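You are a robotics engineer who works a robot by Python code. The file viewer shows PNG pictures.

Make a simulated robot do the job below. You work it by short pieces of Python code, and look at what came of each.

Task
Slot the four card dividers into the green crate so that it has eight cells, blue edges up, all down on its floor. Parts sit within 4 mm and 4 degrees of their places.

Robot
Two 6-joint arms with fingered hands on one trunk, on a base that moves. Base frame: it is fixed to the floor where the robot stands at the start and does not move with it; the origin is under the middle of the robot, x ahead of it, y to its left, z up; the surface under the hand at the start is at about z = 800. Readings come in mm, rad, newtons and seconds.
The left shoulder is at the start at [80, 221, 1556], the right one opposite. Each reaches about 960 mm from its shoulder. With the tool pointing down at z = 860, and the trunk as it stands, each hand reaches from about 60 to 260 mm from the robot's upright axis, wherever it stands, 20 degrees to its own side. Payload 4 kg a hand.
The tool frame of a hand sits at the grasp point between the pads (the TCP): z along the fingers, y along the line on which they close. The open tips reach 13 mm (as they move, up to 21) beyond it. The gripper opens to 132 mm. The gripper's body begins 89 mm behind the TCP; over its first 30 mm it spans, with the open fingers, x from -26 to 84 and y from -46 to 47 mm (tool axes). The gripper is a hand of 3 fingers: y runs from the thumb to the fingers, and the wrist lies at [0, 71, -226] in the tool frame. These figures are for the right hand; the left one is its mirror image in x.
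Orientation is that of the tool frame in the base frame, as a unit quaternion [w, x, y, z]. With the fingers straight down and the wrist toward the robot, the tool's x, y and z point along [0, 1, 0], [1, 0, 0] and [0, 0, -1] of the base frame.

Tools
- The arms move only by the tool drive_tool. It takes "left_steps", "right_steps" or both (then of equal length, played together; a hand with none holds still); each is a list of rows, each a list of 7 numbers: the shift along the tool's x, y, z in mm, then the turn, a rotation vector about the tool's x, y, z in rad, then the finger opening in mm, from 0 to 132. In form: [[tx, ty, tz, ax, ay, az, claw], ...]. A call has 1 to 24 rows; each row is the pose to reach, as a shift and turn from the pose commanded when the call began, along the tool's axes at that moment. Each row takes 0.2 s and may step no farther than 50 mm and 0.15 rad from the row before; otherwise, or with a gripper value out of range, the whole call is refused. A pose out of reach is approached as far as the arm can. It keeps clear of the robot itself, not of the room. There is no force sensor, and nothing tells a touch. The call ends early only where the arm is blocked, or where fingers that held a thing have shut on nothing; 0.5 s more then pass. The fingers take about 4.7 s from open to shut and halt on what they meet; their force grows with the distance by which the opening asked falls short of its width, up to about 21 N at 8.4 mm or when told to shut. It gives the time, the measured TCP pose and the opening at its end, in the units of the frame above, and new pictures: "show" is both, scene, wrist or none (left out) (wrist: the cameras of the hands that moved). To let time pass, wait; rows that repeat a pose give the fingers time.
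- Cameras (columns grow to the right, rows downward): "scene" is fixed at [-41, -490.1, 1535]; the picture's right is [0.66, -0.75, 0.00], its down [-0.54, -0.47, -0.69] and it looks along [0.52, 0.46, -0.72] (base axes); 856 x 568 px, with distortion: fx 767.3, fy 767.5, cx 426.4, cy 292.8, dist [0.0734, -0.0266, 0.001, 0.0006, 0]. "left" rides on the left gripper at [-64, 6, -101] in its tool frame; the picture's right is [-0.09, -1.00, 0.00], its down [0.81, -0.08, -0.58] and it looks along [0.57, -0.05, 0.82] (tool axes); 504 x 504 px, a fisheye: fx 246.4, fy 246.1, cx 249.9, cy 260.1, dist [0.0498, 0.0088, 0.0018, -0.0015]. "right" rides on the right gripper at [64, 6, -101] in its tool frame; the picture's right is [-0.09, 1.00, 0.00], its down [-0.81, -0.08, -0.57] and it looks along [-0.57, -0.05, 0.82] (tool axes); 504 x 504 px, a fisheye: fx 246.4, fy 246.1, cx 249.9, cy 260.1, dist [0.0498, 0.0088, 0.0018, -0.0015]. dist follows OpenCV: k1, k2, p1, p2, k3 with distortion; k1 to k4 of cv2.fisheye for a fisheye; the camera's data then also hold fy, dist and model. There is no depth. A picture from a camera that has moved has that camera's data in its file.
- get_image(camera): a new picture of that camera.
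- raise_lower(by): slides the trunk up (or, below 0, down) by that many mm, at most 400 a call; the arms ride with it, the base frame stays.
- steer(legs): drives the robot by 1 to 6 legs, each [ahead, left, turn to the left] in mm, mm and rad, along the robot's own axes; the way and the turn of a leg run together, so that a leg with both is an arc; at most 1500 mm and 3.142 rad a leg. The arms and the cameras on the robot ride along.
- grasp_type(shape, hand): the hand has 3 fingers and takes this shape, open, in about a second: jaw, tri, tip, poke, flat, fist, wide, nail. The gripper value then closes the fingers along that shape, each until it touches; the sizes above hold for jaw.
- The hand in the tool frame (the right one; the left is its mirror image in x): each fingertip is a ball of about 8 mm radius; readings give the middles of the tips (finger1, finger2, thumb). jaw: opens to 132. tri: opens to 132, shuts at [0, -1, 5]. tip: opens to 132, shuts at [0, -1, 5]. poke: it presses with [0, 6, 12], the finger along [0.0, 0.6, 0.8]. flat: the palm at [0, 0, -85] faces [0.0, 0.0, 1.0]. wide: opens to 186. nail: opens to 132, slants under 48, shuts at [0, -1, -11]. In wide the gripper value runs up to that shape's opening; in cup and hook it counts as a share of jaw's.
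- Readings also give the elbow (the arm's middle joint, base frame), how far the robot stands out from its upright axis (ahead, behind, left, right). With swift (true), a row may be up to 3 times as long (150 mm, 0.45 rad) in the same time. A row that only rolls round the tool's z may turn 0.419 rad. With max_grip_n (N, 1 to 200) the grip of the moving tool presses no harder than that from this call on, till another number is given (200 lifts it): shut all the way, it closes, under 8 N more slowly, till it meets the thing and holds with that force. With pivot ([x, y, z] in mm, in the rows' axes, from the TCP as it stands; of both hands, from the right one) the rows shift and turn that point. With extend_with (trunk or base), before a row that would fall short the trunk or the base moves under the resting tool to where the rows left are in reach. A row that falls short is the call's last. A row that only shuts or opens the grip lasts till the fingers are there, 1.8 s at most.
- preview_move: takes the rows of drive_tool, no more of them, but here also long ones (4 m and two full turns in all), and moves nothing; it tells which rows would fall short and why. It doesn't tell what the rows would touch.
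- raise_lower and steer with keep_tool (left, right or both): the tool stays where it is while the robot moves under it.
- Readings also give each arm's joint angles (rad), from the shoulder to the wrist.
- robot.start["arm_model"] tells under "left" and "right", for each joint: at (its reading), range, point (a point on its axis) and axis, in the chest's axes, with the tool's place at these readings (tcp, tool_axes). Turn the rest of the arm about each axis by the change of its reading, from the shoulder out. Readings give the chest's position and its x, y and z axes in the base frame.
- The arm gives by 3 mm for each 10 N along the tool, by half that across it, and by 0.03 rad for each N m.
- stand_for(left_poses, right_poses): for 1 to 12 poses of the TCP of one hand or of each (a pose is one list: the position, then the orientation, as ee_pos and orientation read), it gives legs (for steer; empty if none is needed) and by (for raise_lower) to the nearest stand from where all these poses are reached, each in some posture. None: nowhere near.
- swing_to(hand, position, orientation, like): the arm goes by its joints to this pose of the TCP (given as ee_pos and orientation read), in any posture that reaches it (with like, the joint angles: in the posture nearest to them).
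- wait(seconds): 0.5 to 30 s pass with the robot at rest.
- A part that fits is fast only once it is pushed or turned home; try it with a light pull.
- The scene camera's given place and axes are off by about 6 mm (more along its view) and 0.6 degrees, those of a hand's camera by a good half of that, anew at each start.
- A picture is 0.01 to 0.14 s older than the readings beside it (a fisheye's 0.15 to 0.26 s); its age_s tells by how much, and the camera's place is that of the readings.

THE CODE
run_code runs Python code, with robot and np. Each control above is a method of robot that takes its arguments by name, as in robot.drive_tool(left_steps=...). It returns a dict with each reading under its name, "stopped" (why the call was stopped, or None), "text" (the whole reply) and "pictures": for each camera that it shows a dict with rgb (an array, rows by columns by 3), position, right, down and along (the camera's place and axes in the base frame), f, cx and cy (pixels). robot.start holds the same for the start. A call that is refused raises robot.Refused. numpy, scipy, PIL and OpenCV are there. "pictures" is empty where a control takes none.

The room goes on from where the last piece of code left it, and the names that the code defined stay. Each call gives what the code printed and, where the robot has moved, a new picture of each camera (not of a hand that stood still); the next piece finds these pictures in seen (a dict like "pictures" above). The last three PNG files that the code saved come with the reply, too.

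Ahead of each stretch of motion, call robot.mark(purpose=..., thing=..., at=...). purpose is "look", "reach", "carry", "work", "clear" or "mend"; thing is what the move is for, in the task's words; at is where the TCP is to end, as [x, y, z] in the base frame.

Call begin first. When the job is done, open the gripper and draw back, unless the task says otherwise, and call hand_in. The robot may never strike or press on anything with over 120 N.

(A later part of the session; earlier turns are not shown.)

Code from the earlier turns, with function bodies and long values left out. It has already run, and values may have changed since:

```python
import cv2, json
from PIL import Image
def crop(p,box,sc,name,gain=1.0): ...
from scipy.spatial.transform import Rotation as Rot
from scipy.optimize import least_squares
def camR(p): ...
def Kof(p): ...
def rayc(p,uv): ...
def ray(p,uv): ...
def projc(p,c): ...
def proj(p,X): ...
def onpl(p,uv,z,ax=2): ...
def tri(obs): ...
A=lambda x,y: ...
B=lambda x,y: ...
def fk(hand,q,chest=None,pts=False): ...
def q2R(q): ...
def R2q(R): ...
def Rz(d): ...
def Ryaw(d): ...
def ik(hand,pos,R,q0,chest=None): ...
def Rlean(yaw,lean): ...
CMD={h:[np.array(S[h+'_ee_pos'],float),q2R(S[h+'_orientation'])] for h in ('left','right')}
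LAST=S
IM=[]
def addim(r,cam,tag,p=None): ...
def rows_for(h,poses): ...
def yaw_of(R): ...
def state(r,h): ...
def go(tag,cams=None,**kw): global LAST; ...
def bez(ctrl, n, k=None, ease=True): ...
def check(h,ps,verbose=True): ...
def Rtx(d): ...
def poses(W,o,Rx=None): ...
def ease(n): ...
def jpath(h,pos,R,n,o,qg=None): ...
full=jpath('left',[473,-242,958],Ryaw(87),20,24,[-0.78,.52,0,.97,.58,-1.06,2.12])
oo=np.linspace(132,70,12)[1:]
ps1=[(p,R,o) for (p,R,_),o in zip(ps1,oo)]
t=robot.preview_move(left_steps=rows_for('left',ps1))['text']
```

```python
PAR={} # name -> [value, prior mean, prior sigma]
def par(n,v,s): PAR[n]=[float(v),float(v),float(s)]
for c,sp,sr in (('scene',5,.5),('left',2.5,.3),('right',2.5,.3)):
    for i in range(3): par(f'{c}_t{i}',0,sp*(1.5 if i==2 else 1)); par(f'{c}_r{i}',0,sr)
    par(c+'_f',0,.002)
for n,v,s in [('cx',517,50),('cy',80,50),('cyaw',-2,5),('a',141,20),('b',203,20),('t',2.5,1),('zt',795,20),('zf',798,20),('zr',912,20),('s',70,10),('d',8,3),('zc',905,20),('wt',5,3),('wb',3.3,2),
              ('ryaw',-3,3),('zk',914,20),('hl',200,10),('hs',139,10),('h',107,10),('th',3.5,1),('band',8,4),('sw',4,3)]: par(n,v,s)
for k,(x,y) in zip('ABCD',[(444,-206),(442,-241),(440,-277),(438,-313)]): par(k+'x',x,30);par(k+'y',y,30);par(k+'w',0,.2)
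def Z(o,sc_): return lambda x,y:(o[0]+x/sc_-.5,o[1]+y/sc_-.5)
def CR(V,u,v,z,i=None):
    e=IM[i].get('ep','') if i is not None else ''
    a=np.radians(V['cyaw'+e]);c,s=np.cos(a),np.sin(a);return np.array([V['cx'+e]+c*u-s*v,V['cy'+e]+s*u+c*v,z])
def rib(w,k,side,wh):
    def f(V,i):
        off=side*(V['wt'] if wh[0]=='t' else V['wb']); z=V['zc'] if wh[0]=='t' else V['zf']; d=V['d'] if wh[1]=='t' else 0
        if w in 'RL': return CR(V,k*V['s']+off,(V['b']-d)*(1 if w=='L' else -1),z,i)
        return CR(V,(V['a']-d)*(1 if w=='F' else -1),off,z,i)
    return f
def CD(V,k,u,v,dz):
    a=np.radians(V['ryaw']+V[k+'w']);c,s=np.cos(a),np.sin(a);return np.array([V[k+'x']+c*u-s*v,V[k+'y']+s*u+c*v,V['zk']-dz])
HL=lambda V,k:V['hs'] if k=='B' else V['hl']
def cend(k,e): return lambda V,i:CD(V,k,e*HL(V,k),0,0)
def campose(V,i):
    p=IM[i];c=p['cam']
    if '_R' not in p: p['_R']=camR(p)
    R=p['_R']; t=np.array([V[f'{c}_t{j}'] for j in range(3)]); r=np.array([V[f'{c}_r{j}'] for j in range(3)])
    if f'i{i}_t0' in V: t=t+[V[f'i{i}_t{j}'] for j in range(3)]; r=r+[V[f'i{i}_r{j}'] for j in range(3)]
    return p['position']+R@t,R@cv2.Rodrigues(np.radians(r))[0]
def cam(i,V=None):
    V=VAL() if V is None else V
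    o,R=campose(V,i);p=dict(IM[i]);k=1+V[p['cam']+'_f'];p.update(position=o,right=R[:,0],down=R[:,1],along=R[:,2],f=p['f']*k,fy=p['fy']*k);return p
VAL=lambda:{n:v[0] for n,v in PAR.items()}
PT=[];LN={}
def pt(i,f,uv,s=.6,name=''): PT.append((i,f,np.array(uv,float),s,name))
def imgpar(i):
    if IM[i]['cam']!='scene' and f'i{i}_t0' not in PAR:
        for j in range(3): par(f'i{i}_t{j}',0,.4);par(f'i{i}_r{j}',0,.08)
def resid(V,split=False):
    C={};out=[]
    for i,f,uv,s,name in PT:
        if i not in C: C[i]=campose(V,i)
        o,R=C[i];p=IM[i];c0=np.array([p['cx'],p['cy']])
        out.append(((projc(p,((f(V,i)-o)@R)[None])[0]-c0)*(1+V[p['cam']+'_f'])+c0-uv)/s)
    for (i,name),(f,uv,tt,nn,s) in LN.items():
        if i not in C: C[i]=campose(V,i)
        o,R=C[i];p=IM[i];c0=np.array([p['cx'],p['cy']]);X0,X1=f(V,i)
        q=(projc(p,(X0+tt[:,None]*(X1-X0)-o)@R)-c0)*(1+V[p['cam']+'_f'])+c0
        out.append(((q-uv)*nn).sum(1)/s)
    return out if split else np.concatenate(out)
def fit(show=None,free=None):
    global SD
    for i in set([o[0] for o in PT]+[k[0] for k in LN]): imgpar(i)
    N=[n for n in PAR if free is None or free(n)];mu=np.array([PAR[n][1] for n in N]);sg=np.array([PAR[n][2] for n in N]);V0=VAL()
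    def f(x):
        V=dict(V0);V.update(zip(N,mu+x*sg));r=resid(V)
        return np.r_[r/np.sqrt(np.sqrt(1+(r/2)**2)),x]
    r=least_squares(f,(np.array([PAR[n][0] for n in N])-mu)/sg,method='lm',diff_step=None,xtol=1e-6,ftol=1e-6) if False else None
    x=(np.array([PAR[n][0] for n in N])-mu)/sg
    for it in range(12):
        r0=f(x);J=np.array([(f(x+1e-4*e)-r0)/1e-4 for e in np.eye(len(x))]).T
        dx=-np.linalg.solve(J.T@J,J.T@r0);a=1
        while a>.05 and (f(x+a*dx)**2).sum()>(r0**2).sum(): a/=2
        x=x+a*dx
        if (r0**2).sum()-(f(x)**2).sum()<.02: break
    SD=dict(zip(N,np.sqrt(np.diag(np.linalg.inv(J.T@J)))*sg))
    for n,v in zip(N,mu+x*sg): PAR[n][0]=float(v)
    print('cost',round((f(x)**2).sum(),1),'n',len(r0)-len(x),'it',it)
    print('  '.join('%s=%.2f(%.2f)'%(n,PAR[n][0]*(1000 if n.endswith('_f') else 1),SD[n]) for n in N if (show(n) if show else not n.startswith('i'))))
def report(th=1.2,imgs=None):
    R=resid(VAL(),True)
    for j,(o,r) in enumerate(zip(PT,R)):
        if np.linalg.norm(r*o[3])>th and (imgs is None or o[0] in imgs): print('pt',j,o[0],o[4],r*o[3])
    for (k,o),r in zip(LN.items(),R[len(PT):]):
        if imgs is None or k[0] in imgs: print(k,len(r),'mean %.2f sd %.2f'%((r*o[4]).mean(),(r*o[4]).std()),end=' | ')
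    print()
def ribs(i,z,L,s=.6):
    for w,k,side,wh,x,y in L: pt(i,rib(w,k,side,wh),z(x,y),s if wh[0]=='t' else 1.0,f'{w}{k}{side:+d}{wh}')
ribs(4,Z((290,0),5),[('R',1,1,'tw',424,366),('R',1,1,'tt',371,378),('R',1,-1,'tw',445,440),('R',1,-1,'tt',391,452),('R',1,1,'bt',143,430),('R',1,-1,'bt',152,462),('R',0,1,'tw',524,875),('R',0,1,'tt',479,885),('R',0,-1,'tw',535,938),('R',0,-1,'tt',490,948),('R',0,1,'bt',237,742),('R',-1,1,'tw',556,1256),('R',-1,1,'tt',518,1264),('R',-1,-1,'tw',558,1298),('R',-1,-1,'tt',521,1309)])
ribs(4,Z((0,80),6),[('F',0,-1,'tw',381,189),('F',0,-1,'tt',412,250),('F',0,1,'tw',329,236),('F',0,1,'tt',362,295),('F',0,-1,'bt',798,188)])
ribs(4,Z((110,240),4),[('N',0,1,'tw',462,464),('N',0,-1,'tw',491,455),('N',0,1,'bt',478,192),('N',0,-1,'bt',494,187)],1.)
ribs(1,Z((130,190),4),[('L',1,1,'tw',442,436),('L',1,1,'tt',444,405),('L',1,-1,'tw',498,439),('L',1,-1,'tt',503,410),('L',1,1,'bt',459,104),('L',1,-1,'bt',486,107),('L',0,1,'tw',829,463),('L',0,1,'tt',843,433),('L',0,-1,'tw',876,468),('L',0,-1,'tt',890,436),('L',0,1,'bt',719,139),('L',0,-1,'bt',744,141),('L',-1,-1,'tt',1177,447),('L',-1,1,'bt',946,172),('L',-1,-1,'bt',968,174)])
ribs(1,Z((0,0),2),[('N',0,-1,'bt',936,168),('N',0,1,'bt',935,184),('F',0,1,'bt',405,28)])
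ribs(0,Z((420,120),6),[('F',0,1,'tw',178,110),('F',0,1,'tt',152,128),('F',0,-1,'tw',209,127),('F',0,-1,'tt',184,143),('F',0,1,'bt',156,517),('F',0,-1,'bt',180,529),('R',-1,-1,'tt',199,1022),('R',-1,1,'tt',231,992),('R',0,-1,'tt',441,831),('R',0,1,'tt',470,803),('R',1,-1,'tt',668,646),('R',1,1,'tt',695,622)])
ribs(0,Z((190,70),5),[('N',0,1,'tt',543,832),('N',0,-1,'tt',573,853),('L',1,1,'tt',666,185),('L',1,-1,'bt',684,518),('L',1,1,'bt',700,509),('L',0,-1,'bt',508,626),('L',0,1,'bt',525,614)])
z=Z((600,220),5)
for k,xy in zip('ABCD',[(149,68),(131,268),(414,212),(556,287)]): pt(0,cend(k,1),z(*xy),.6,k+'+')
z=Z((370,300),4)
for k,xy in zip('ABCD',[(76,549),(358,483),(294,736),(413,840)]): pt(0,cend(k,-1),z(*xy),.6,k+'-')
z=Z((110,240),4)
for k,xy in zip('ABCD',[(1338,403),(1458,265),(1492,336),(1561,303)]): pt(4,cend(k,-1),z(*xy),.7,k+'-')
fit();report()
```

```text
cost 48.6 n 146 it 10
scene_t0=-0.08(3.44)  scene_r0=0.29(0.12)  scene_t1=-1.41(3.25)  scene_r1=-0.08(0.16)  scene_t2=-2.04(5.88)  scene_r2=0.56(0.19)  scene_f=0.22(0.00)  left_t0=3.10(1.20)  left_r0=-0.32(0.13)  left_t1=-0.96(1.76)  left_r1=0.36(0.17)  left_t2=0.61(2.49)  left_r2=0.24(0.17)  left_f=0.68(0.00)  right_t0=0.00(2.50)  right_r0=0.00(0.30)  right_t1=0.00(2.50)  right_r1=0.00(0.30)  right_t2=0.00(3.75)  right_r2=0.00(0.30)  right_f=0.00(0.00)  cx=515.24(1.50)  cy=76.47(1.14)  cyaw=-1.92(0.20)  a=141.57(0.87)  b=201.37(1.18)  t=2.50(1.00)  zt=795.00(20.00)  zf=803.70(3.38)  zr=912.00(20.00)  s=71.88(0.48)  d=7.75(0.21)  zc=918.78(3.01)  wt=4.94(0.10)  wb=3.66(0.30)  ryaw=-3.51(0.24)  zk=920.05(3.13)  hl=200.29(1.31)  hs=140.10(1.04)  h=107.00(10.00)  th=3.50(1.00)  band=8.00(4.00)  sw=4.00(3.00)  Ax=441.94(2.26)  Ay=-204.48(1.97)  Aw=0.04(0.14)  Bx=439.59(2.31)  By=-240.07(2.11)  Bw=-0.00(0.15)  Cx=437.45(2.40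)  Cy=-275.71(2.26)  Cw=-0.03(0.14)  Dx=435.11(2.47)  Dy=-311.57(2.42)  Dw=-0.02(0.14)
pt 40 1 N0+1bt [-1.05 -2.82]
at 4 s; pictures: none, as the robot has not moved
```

```python
V=VAL(); g=CD(V,'B',30,0,0)
ps2=poses(bez([[535,-15,980,60],[482,-200,995,84],[g[0],g[1],958,86.5]],11),np.linspace(70,18,12)[1:])
t=robot.preview_move(left_steps=rows_for('left',ps2))['text']; print(t)
r=go('aboveB',left=ps2)
crop(IM[6],(0,0,504,504),2.5,'a.png',1.8)
```

```text
every row is in reach
left fingertips at the last pose, as now bent (base frame): [[483.0, -199.0, 954.0], [459.0, -198.0, 954.0], [466.0, -285.0, 955.0]]
left t 6.4 pos [467.5, -242.3, 959.9] yaw 86.22 z-axis [    6.1     3.8 -1000. ] open 19.2 tips [[-12.0, 16.9, 4.9], [11.6, 15.9, 4.4], [0.4, -16.0, 2.6]] 
   q [-0.791, 0.497, 0.0, 1.018, 0.571, -1.079, 2.129] chest [3.4, -2.1, 1556.1] base [0.5, 1.9, 0.0] stopped None
   meas-cmd [-2.04 -0.39  1.9 ] [ 0.22 -0.35 -0.28]
img scene 5; img left 6;
at 6 s; pictures: scene, left, a.png
```

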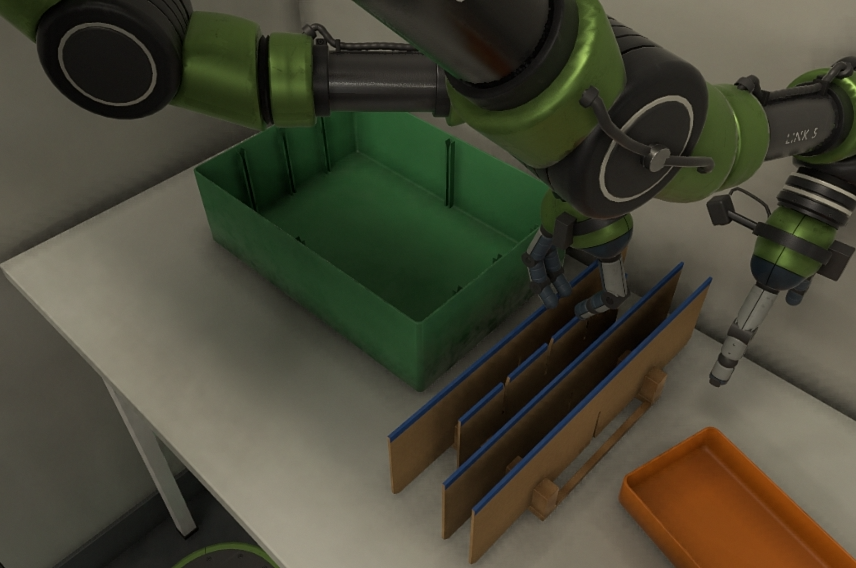

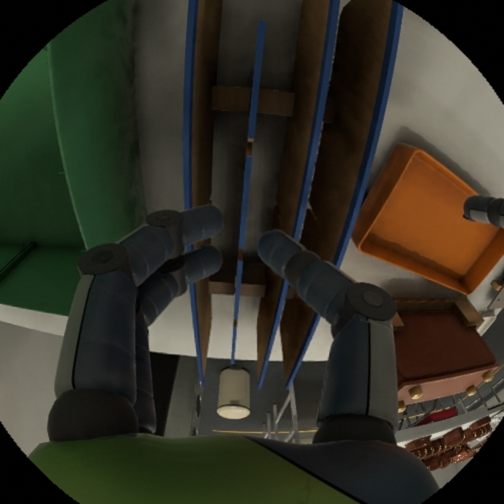

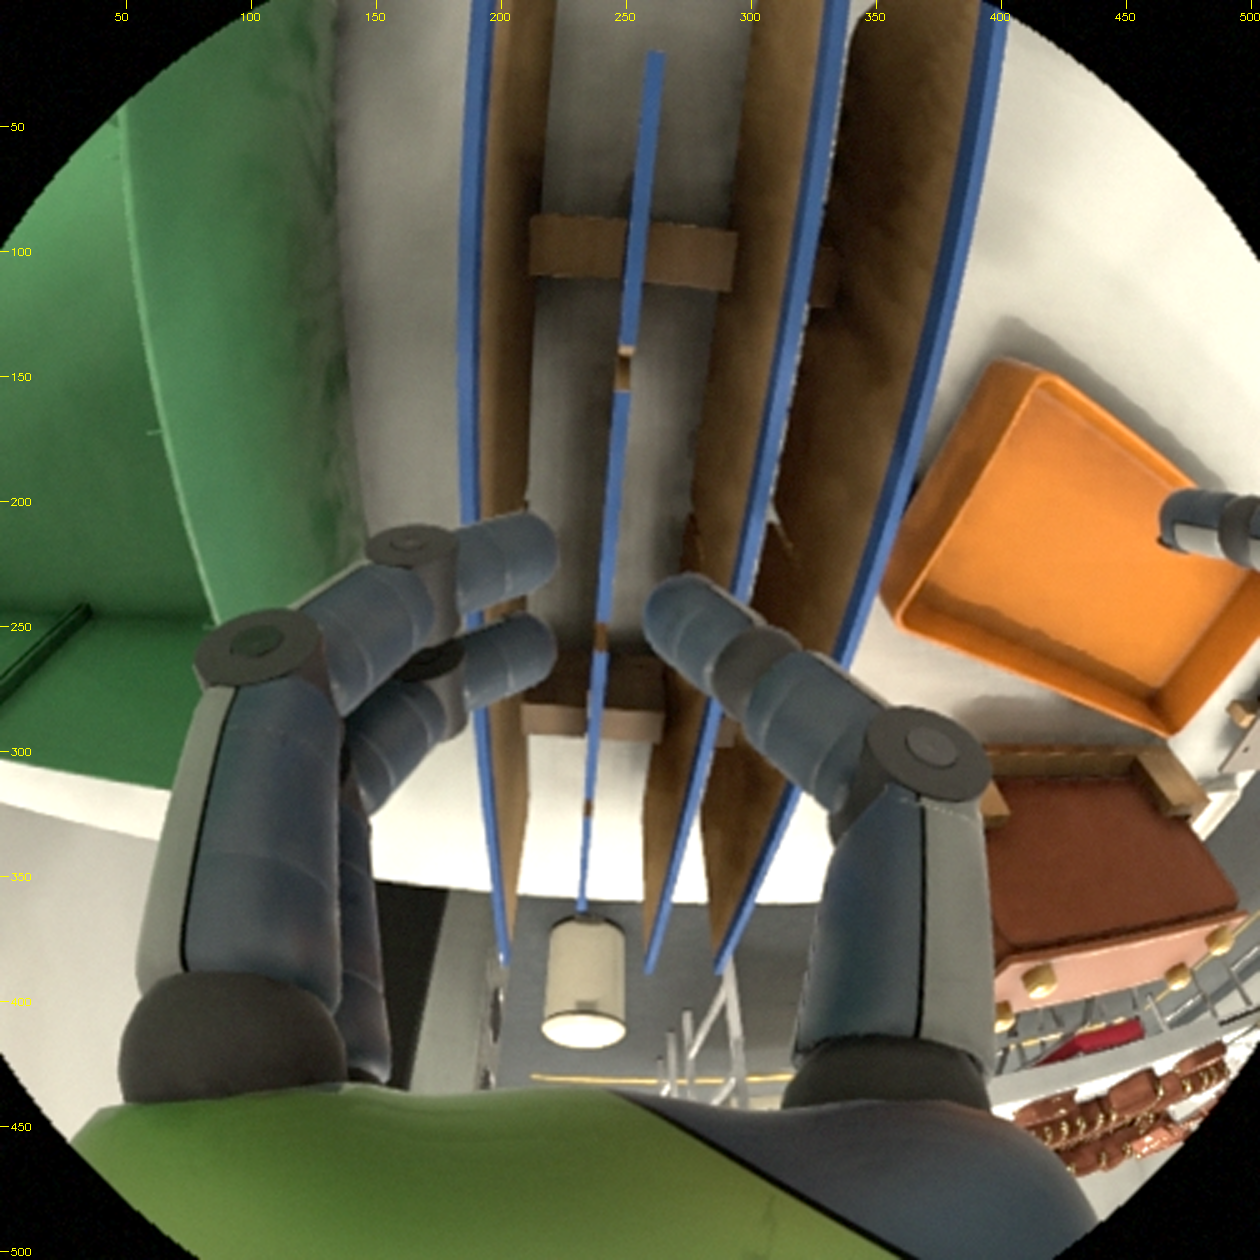

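```python
def toolpose(i):
    rd=IM[i]['rd'];h=IM[i]['cam'];return np.array(rd[h+'_ee_pos']),q2R(rd[h+'_orientation'])
def camtool(i):
    p=cam(i);o,R=toolpose(i)
    for k in('right','down','along'): p[k]=R.T@p[k]
    p['position']=R.T@(p['position']-o);return p
def ortho(p,x,name,yr=(-80,80),zr=(-60,25),s=8):
    ys=np.arange(yr[0],yr[1],1/s);zs=np.arange(zr[0],zr[1],1/s);Y,Zz=np.meshgrid(ys,zs)
    uv=proj(p,np.c_[np.full(Y.size,x),Y.ravel(),Zz.ravel()]).reshape(*Y.shape,2).astype(np.float32)
    im=cv2.remap(p['rgb'],uv[...,0],uv[...,1],cv2.INTER_CUBIC);im=np.clip(255*(im/255*2)**.8,0,255).astype(np.uint8)
    for y in range(yr[0],yr[1],10): cv2.line(im,((y-yr[0])*s,0),((y-yr[0])*s,2000),(255,255,0),1);cv2.putText(im,str(y),((y-yr[0])*s+2,12),0,.4,(255,255,255),1)
    for z in range(zr[0],zr[1],10): cv2.line(im,(0,(z-zr[0])*s),(2000,(z-zr[0])*s),(255,255,0),1);cv2.putText(im,str(z),(2,(z-zr[0])*s-2),0,.4,(255,255,255),1)
    Image.fromarray(im).save(name)
p=camtool(6);print(p['position'],proj(p,IM[6]['rd']['left_fingertips']))
ortho(p,-12,'a.png');ortho(p,0,'b.png')
z=Z((0,0),2.5)
print('DIP',onpl(p,z(408,544),-21,0),'PIP',onpl(p,z(256,640),-23,0),'thumb PIP',onpl(p,z(931,746),-11,0),'thumb DIP',onpl(p,z(755,668),0,0))
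crop(IM[6],(170,0,340,400),3.5,'c.png',1.8)
```

```text
[-65.79   2.84 -99.44] [[208.25 222.47]
 [210.01 263.23]
 [273.75 251.84]]
DIP [[-21.    33.96 -10.13]] PIP [[-23.    44.64 -42.25]] thumb PIP [[-11.   -47.22 -40.32]] thumb DIP [[  0.   -28.13  -8.88]]
at 6 s; pictures: a.png, b.png, c.png
```

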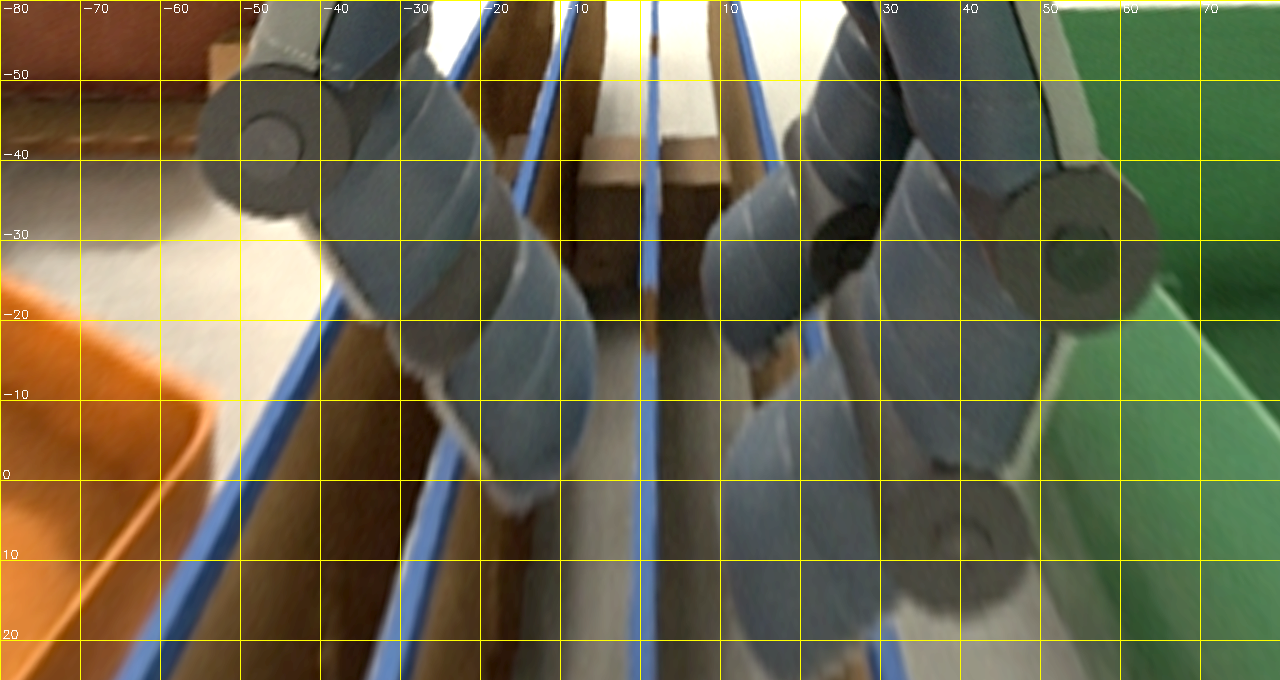

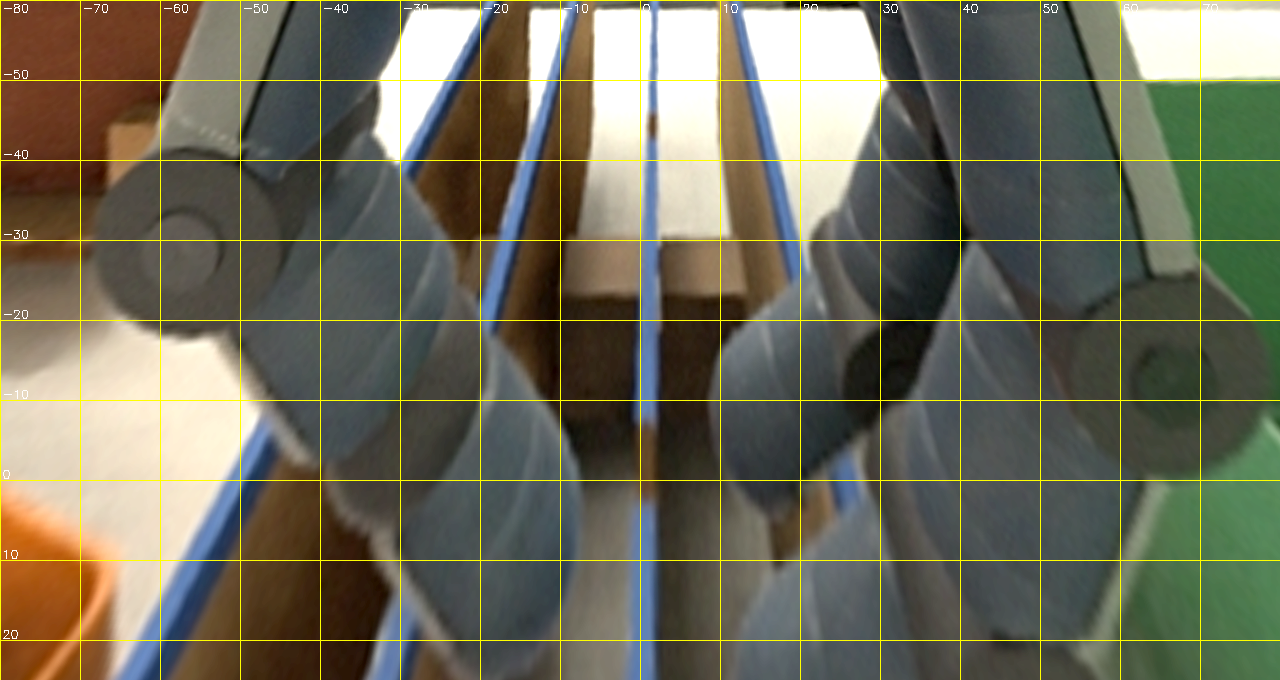

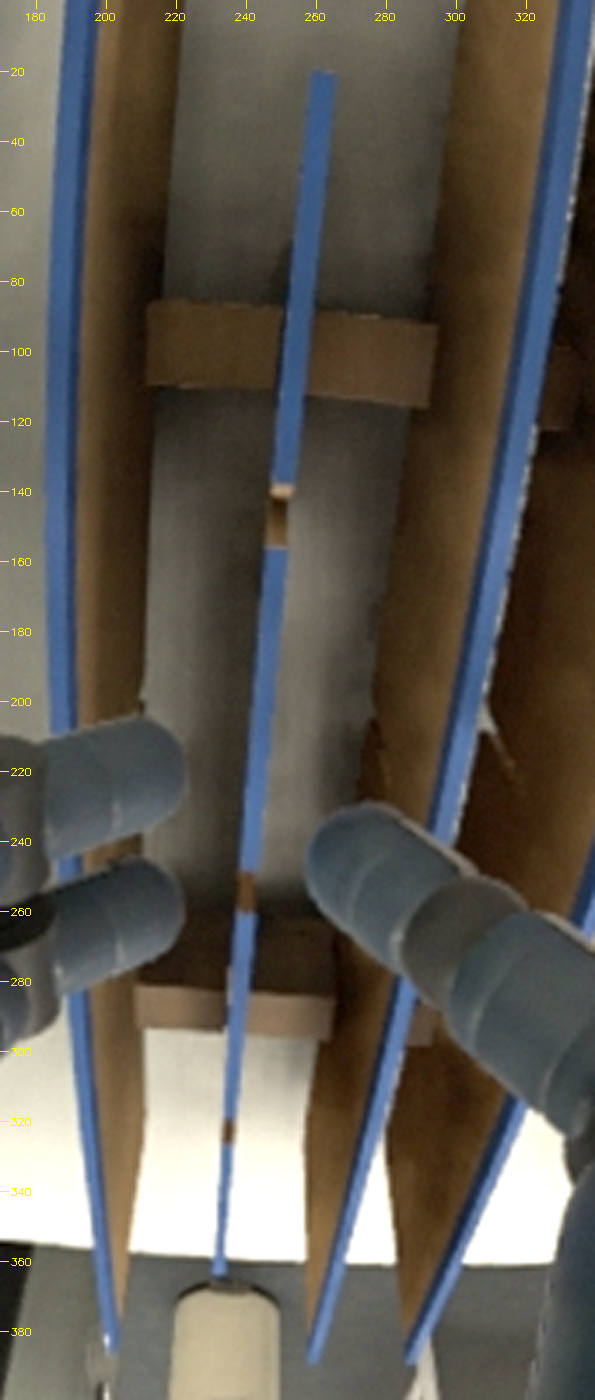

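```python
from scipy.ndimage import map_coordinates, gaussian_filter1d
def chan(i,ch):
    a=IM[i]['rgb'].astype(float)
    if ch=='Y': return a@[.3,.59,.11]
    if ch=='R': return a[...,0]
    if ch=='B': return a[...,2]
    if ch=='G': return a[...,1]
    if ch=='blue': return a[...,2]-a[...,0]
    if ch=='green': return a[...,1]-a[...,0]
def trace(i,name,f,ch='Y',rng=(0.03,.97),n=24,w=2.5,ming=3,s=.7,inside=None,sign=0,verbose=False):
    V=VAL();p=cam(i,V);X0,X1=f(V,i);rr=np.array(rng,float).reshape(-1,2)
    tt=np.concatenate([np.linspace(a,b,max(3,int(n*(b-a)/(rr[:,1]-rr[:,0]).sum()))) for a,b in rr])
    X=X0+tt[:,None]*(X1-X0);q=proj(p,X);d=proj(p,X+(X1-X0)*1e-3)-q;d/=np.linalg.norm(d,axis=1)[:,None];nn=np.c_[-d[:,1],d[:,0]]
    if inside is not None: nn*=np.sign(((proj(p,X+np.array(inside,float))-q)*nn).sum(1))[:,None]
    I=chan(i,ch);ks=np.arange(-w-1,w+1.01,.1);off=np.full(len(tt),np.nan);H,W=I.shape
    for j in range(len(tt)):
        if not(4<q[j,0]<W-5 and 4<q[j,1]<H-5): continue
        if p['model']=='fisheye' and np.hypot(q[j,0]-p['cx'],q[j,1]-p['cy'])>285: continue
        pr=np.mean([map_coordinates(I,(q[j]+a*d[j]+ks[:,None]*nn[j]).T[::-1],order=1) for a in(-2,-1,0,1,2)],0)
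        g=gaussian_filter1d(pr,5,order=1)*10;g=np.abs(g) if sign==0 else g*sign;g=g[10:-10];m=g.argmax()
        if g[m]>ming and 0<m<len(g)-1: off[j]=ks[10+m]
    ok=~np.isnan(off)
    if ok.sum()<3: print('no edge',i,name);LN.pop((i,name),None);return
    c=np.array([0,np.median(off[ok])])
    for th in(1.5,.8,.6):
        k=ok&(np.abs(np.nan_to_num(off)-np.polyval(c,tt))<th)
        if k.sum()<3: print('bad edge',i,name);LN.pop((i,name),None);return
        c=np.polyfit(tt[k],off[k],1)
    if verbose: print(i,name,off)
    LN[(i,name)]=(f,(q+off[:,None]*nn)[k],tt[k],nn[k],s*max(1,np.sqrt(k.sum()/8)))
def rim(w,out=1):
    def f(V,i):
        a=V['a']+out*V['t'];b=V['b']+out*V['t'];z=V['zr']
        e={'R':((-a,-b),(a,-b)),'L':((-a,b),(a,b)),'N':((-a,-b),(-a,b)),'F':((a,-b),(a,b))}[w]
        return CR(V,*e[0],z,i),CR(V,*e[1],z,i)
    return f
def foot(w):
    def f(V,i):
        X0,X1=rim(w)(V,i);X0[2]=X1[2]=V['zt'];return X0,X1
    return f
def cedge(k,side,dz=None): return lambda V,i:(CD(V,k,-HL(V,k),side*V['th']/2,V[dz] if dz else 0),CD(V,k,HL(V,k),side*V['th']/2,V[dz] if dz else 0))
def overlay(i,box,s,name,gain=2.,extra=(),model=True):
    crop(IM[i],box,s,name,gain);im=np.array(Image.open(name));V=VAL();p=cam(i,V);T=lambda q:((np.array(q)+.5-box[:2])*s*16).astype(np.int32)
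    def seg(X0,X1,col): cv2.polylines(im,[T(proj(p,np.linspace(X0,X1,30)))],False,col,1,cv2.LINE_AA,4)
    if model:
        for w in 'RLNF':
            seg(*rim(w)(V,i),(255,0,255));seg(*rim(w,0)(V,i),(255,255,0))
            for k in((-1,0,1) if w in 'RL' else (0,)):
                for sd in(-1,1): seg(rib(w,k,sd,'tw')(V,i),rib(w,k,sd,'tt')(V,i),(255,0,0))
        for (j,nm),o in LN.items():
            if j==i:
                for q in o[1]: cv2.circle(im,tuple(map(int,T(q))),32,(0,255,255),-1,cv2.LINE_AA,4)
    for X0,X1 in extra: seg(X0,X1,(255,60,60))
    Image.fromarray(im).save(name)
z=Z((170,0),3.5)
pt(6,cend('B',1),z(324,72),.5,'B+')
for k,xy in zip('ABCD',[(113,1348),(219,1275),(313,1363),(411,1363)]): pt(6,cend(k,-1),z(*xy),.6,k+'-')
def slot(k,e): return lambda V,i:CD(V,'B',k*V['s']+e*V['sw'],0,0)
for k,e,xy in [(1,1,(283,484)),(1,-1,(276,548)),(0,1,(249,871)),(0,-1,(246,913)),(-1,1,(230,1119)),(-1,-1,(228,1144))]: pt(6,slot(k,e),z(*xy),.5,f'slot{k}{e}')
PT[:]=[o for o in PT if not(o[0]==1 and o[4].startswith('N0'))]
fit(lambda n:False)
INS={'R':(0,1,0),'L':(0,-1,0),'N':(1,0,0),'F':(-1,0,0)}
trace(0,'rimF',rim('F'),'R',(.25,.95),inside=INS['F'],sign=-1)
trace(0,'rimL',rim('L'),'R',(.05,.95),inside=INS['L'],sign=-1)
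trace(0,'footN',foot('N'),'Y',w=6,inside=INS['N'],sign=-1)
trace(1,'rimL',rim('L'),'R',inside=INS['L'],sign=-1);trace(1,'rimF',rim('F'),'green',(.5,.97),inside=INS['F'],sign=1);trace(1,'rimN',rim('N'),'R',(.7,.97),inside=INS['N'],sign=-1)
trace(4,'rimR',rim('R'),'green',inside=INS['R'],sign=1);trace(4,'rimF',rim('F'),'G',(.2,.6),inside=INS['F'],sign=1);trace(4,'rimN',rim('N'),'R',(.12,.8),inside=INS['N'],sign=-1);trace(4,'rimL',rim('L'),'R',(.45,.75),inside=INS['L'],sign=-1)
print(PAR['zr'],PAR['zc'],PAR['zk'],PAR['zf'])
```

```text
cost 46.1 n 164 it 3

no edge 0 rimF
no edge 0 rimL
no edge 1 rimL
no edge 1 rimF
no edge 1 rimN
no edge 4 rimR
no edge 4 rimF
no edge 4 rimN
[912.0, 912.0, 20.0] [918.3535583877191, 905.0, 20.0] [919.3887228320076, 914.0, 20.0] [802.9310005916548, 798.0, 20.0]
at 6 s; pictures: none, as the robot has not moved
```

```python
PAR['zr'][0]=PAR['zc'][0]+6; PAR['zt'][0]=PAR['zf'][0]-3
def tr0(w):
    trace(0,'rimF',rim('F'),'R',(.25,.95),w=w,inside=INS['F'],sign=-1)
    trace(0,'rimL',rim('L'),'R',(.05,.95),w=w,inside=INS['L'],sign=-1)
    trace(0,'footN',foot('N'),'Y',w=w,inside=INS['N'],sign=-1)
    trace(1,'rimL',rim('L'),'R',w=w,inside=INS['L'],sign=-1);trace(1,'rimF',rim('F'),'green',(.5,.97),w=w,inside=INS['F'],sign=1);trace(1,'rimN',rim('N'),'R',(.7,.97),w=w,inside=INS['N'],sign=-1)
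    trace(4,'rimR',rim('R'),'green',w=w,inside=INS['R'],sign=1);trace(4,'rimF',rim('F'),'G',(.2,.6),w=w,inside=INS['F'],sign=1);trace(4,'rimN',rim('N'),'R',(.12,.8),w=w,inside=INS['N'],sign=-1);trace(4,'rimL',rim('L'),'R',(.45,.75),w=w,inside=INS['L'],sign=-1)
    trace(4,'rimRi',rim('R',0),'Y',w=w,inside=INS['R'],sign=-1)
    for sd in(-1,1): trace(6,f'B{sd}',cedge('B',sd),'blue',w=w,inside=(0,-sd,0),sign=1)
    trace(6,'A1',cedge('A',1),'blue',w=w,inside=(0,-1,0),sign=1)
    trace(4,'A-1',cedge('A',-1),'blue',w=w,inside=(0,1,0),sign=1)
    for k in 'CD':
        trace(6,k+'-1',cedge(k,-1),'blue',w=w,inside=(0,1,0),sign=1)
    for k in 'ABCD': trace(0,k+'1',cedge(k,1),'blue',w=w,inside=(0,-1,0),sign=1)
tr0(4);fit(lambda n:False);tr0(2);fit();report()
overlay(4,(0,0,504,400),2.5,'a.png');overlay(0,(180,70,730,568),2.5,'b.png');overlay(6,(0,0,504,400),2.5,'c.png')
```

```text
cost 119.9 n 573 it 3

cost 117.4 n 572 it 1
scene_t0=-1.40(2.98)  scene_r0=0.42(0.10)  scene_t1=2.29(2.68)  scene_r1=-0.06(0.14)  scene_t2=-7.21(4.36)  scene_r2=0.65(0.14)  scene_f=-0.56(0.00)  left_t0=3.96(1.00)  left_r0=-0.41(0.09)  left_t1=-0.52(1.69)  left_r1=0.26(0.12)  left_t2=1.28(2.40)  left_r2=0.23(0.14)  left_f=-0.69(0.00)  right_t0=0.00(2.50)  right_r0=0.00(0.30)  right_t1=0.00(2.50)  right_r1=0.00(0.30)  right_t2=0.00(3.75)  right_r2=0.00(0.30)  right_f=0.00(0.00)  cx=514.01(1.25)  cy=76.94(0.99)  cyaw=-1.98(0.17)  a=142.36(0.60)  b=202.93(0.86)  t=2.81(0.23)  zt=801.29(3.21)  zf=803.13(3.07)  zr=923.19(2.85)  s=72.16(0.31)  d=8.31(0.21)  zc=918.04(2.83)  wt=4.97(0.10)  wb=3.69(0.31)  ryaw=-3.58(0.20)  zk=918.71(2.86)  hl=201.71(0.93)  hs=141.05(0.67)  h=107.00(10.00)  th=3.61(0.19)  band=8.00(4.00)  sw=5.12(0.16)  Ax=440.60(1.61)  Ay=-205.32(1.20)  Aw=0.01(0.11)  Bx=437.63(1.44)  By=-241.14(1.27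)  Bw=-0.01(0.11)  Cx=435.68(1.70)  Cy=-277.18(1.36)  Cw=-0.01(0.11)  Dx=433.34(1.75)  Dy=-313.15(1.47)  Dw=0.01(0.11)
pt 0 4 R1+1tw [ 1.33 -0.74]
pt 6 4 R0+1tw [ 1.33 -0.89]
pt 8 4 R0-1tw [ 0.59 -1.31]
(0, 'footN') 10 mean -0.02 sd 0.26 | (4, 'rimL') 18 mean -0.30 sd 0.08 | (0, 'rimF') 18 mean -0.83 sd 0.14 | (0, 'rimL') 19 mean -0.06 sd 0.35 | (1, 'rimL') 17 mean -0.03 sd 0.22 | (1, 'rimF') 19 mean -0.07 sd 0.18 | (1, 'rimN') 9 mean -0.12 sd 0.03 | (4, 'rimR') 21 mean 0.27 sd 0.24 | (4, 'rimF') 24 mean 0.30 sd 0.07 | (4, 'rimN') 23 mean -0.01 sd 0.10 | (4, 'rimRi') 17 mean 0.93 sd 0.10 | (6, 'B-1') 21 mean 0.04 sd 0.17 | (6, 'B1') 22 mean -0.00 sd 0.16 | (6, 'A1') 17 mean 0.04 sd 0.28 | (4, 'A-1') 19 mean -0.05 sd 0.24 | (6, 'C-1') 20 mean 0.01 sd 0.21 | (6, 'D-1') 20 mean -0.02 sd 0.24 | (0, 'A1') 24 mean 0.01 sd 0.13 | (0, 'B1') 22 mean 0.09 sd 0.08 | (0, 'C1') 24 mean -0.00 sd 0.13 | (0, 'D1') 24 mean -0.02 sd 0.12 |
at 6 s; pictures: a.png, b.png, c.png
```

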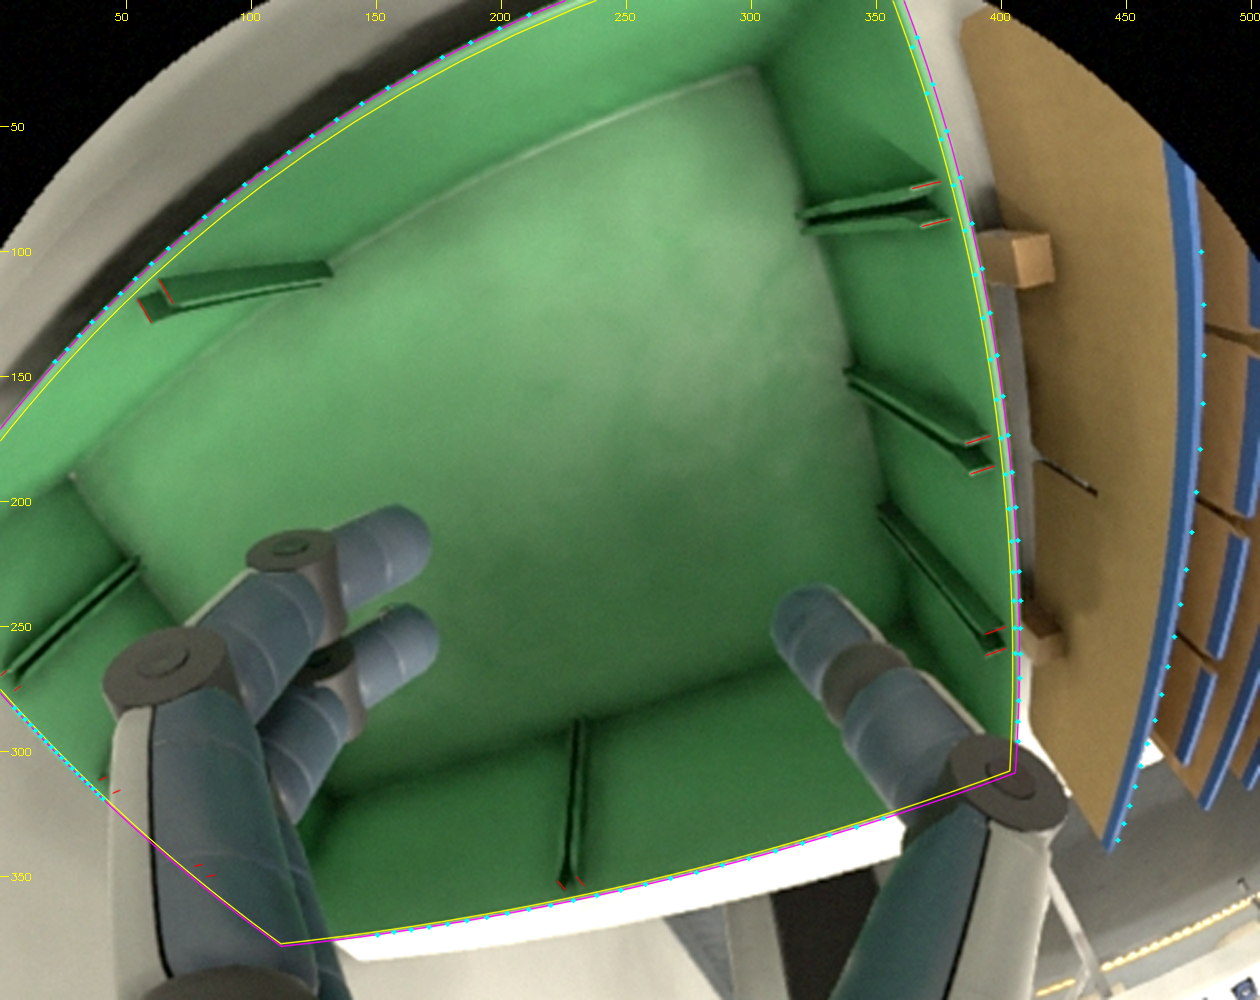

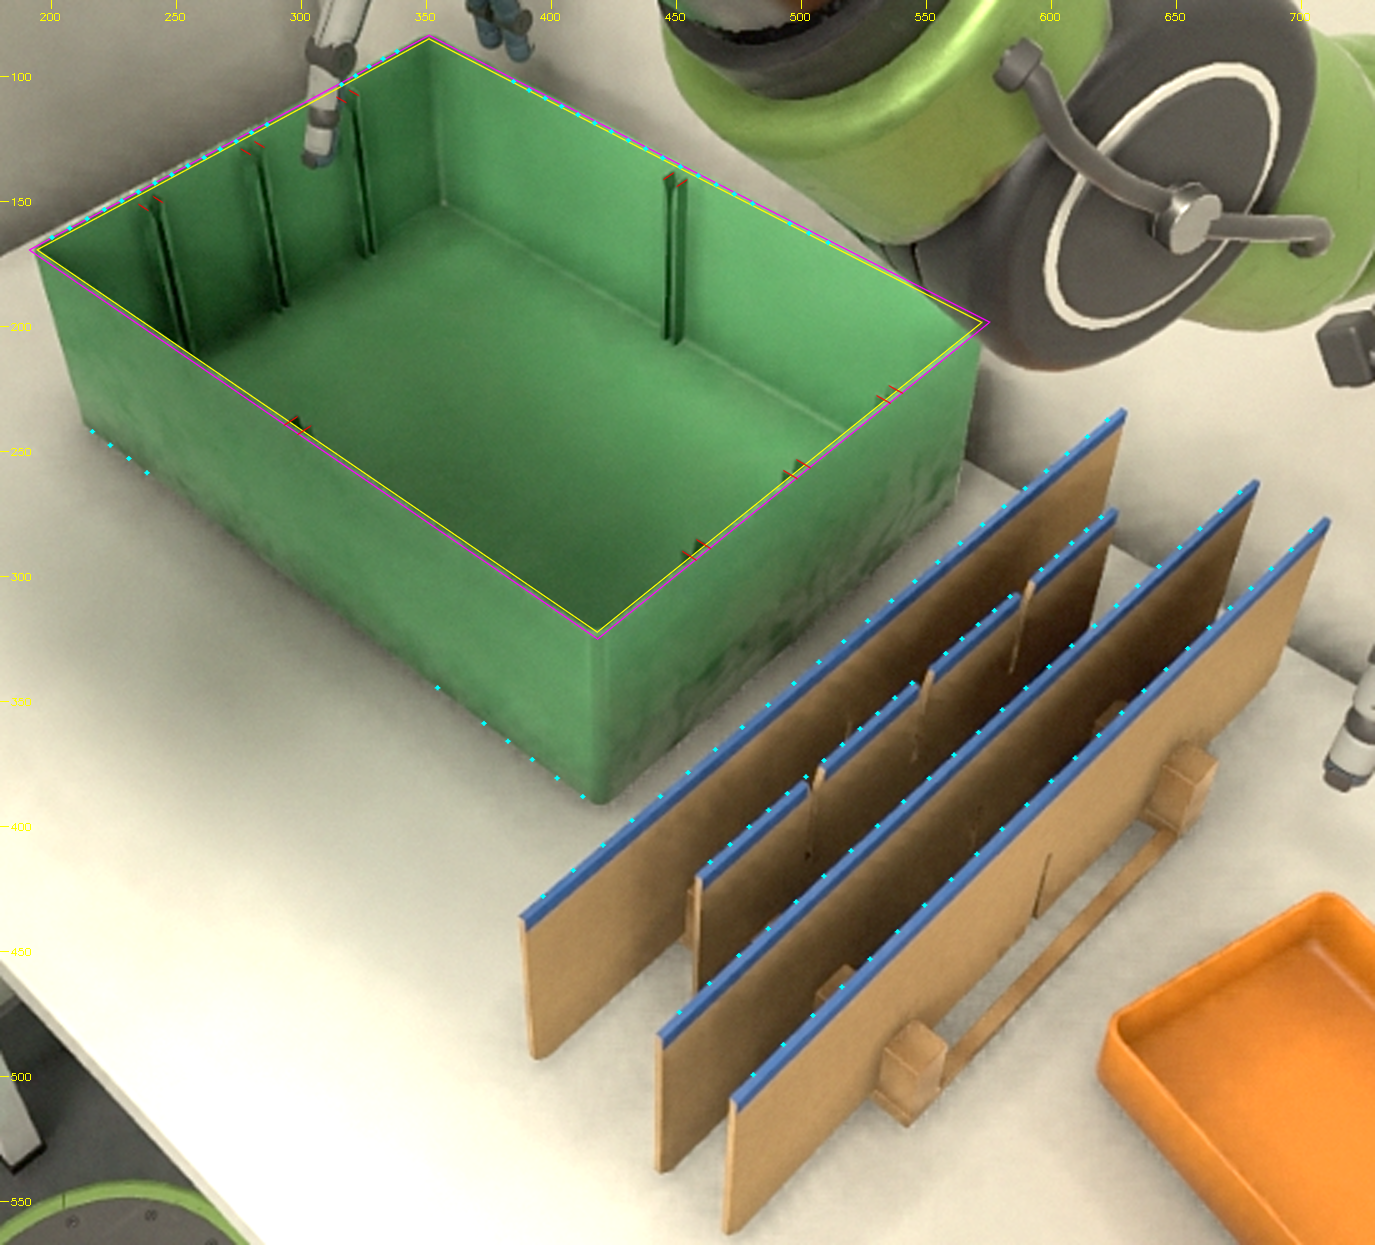

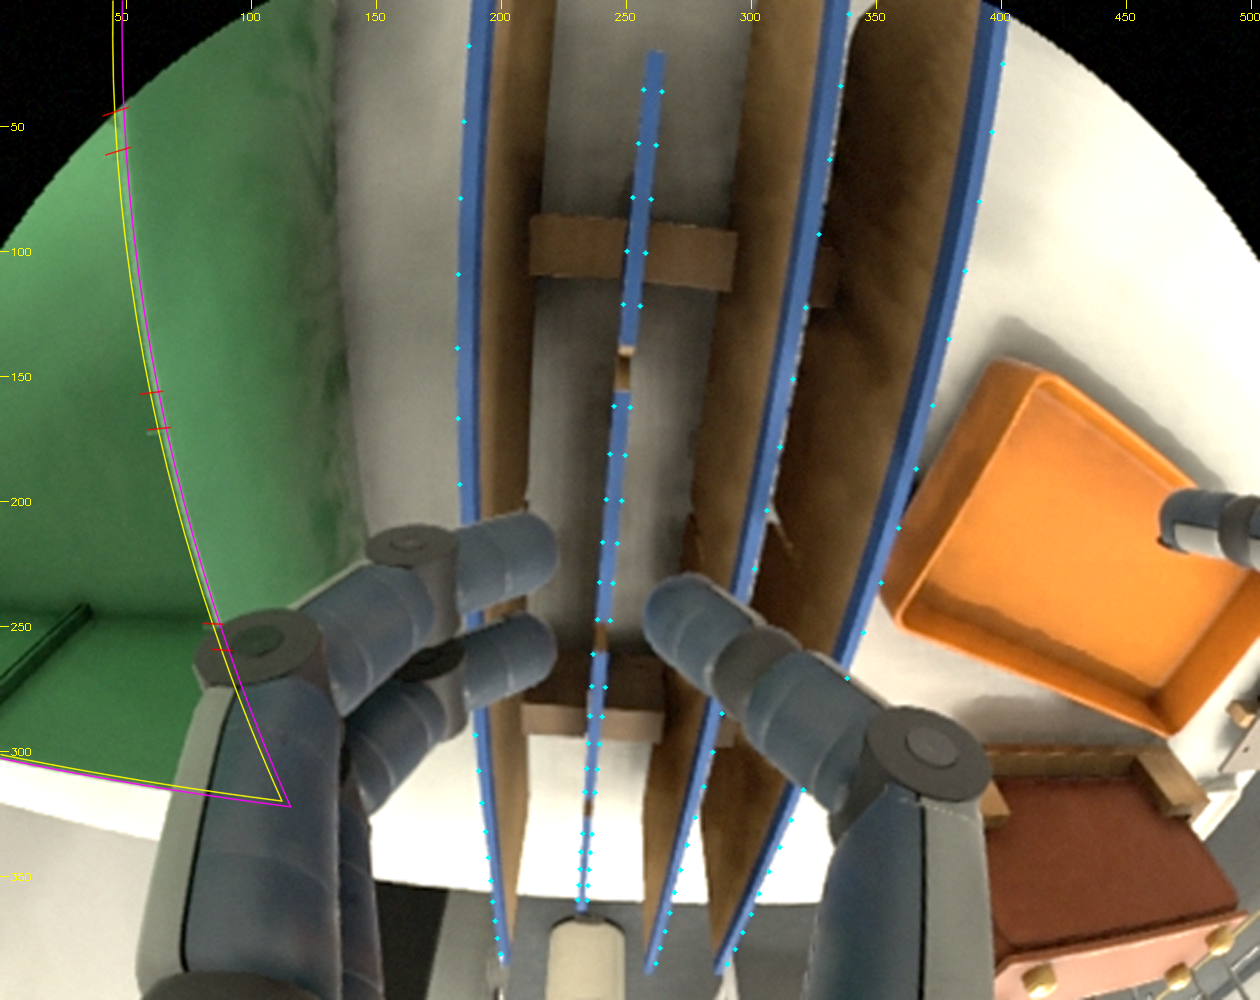

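```python
def tipw(i,h,j):
    rd=IM[i]['rd'];return np.array(rd[h+'_ee_pos'])+q2R(rd[h+'_orientation'])@np.array(rd[h+'_fingertips'][j])
def tiptile(i,h,j,hw=30,s=5):
    p=cam(i);c=tipw(i,h,j);q=proj(p,c)[0];x0,y0=int(q[0])-hw,int(q[1])-hw
    im=IM[i]['rgb'][y0:y0+2*hw,x0:x0+2*hw].astype(float);im=np.clip(255*(im/255*2.2)**.8,0,255).astype(np.uint8);im=cv2.resize(im,None,fx=s,fy=s,interpolation=cv2.INTER_CUBIC)
    d=c-p['position'];d/=np.linalg.norm(d);a=np.cross(d,[0,0,1.]);a/=np.linalg.norm(a);b=np.cross(d,a)
    for t in np.linspace(0,6.283,30):
        u=(proj(p,c+8*(np.cos(t)*a+np.sin(t)*b))[0]+.5-[x0,y0])*s;cv2.circle(im,(int(u[0]),int(u[1])),1,(255,255,0),-1)
    return im
Image.fromarray(np.vstack([np.hstack([tiptile(i,'left',j) for j in range(3)]) for i in(1,4,6)])).save('a.png')
Image.fromarray(np.vstack([np.hstack([tiptile(i,'left',j,15,10) for j in range(3)]) for i in(0,3,5)])).save('b.png')
```

```text
at 6 s; pictures: a.png, b.png
```

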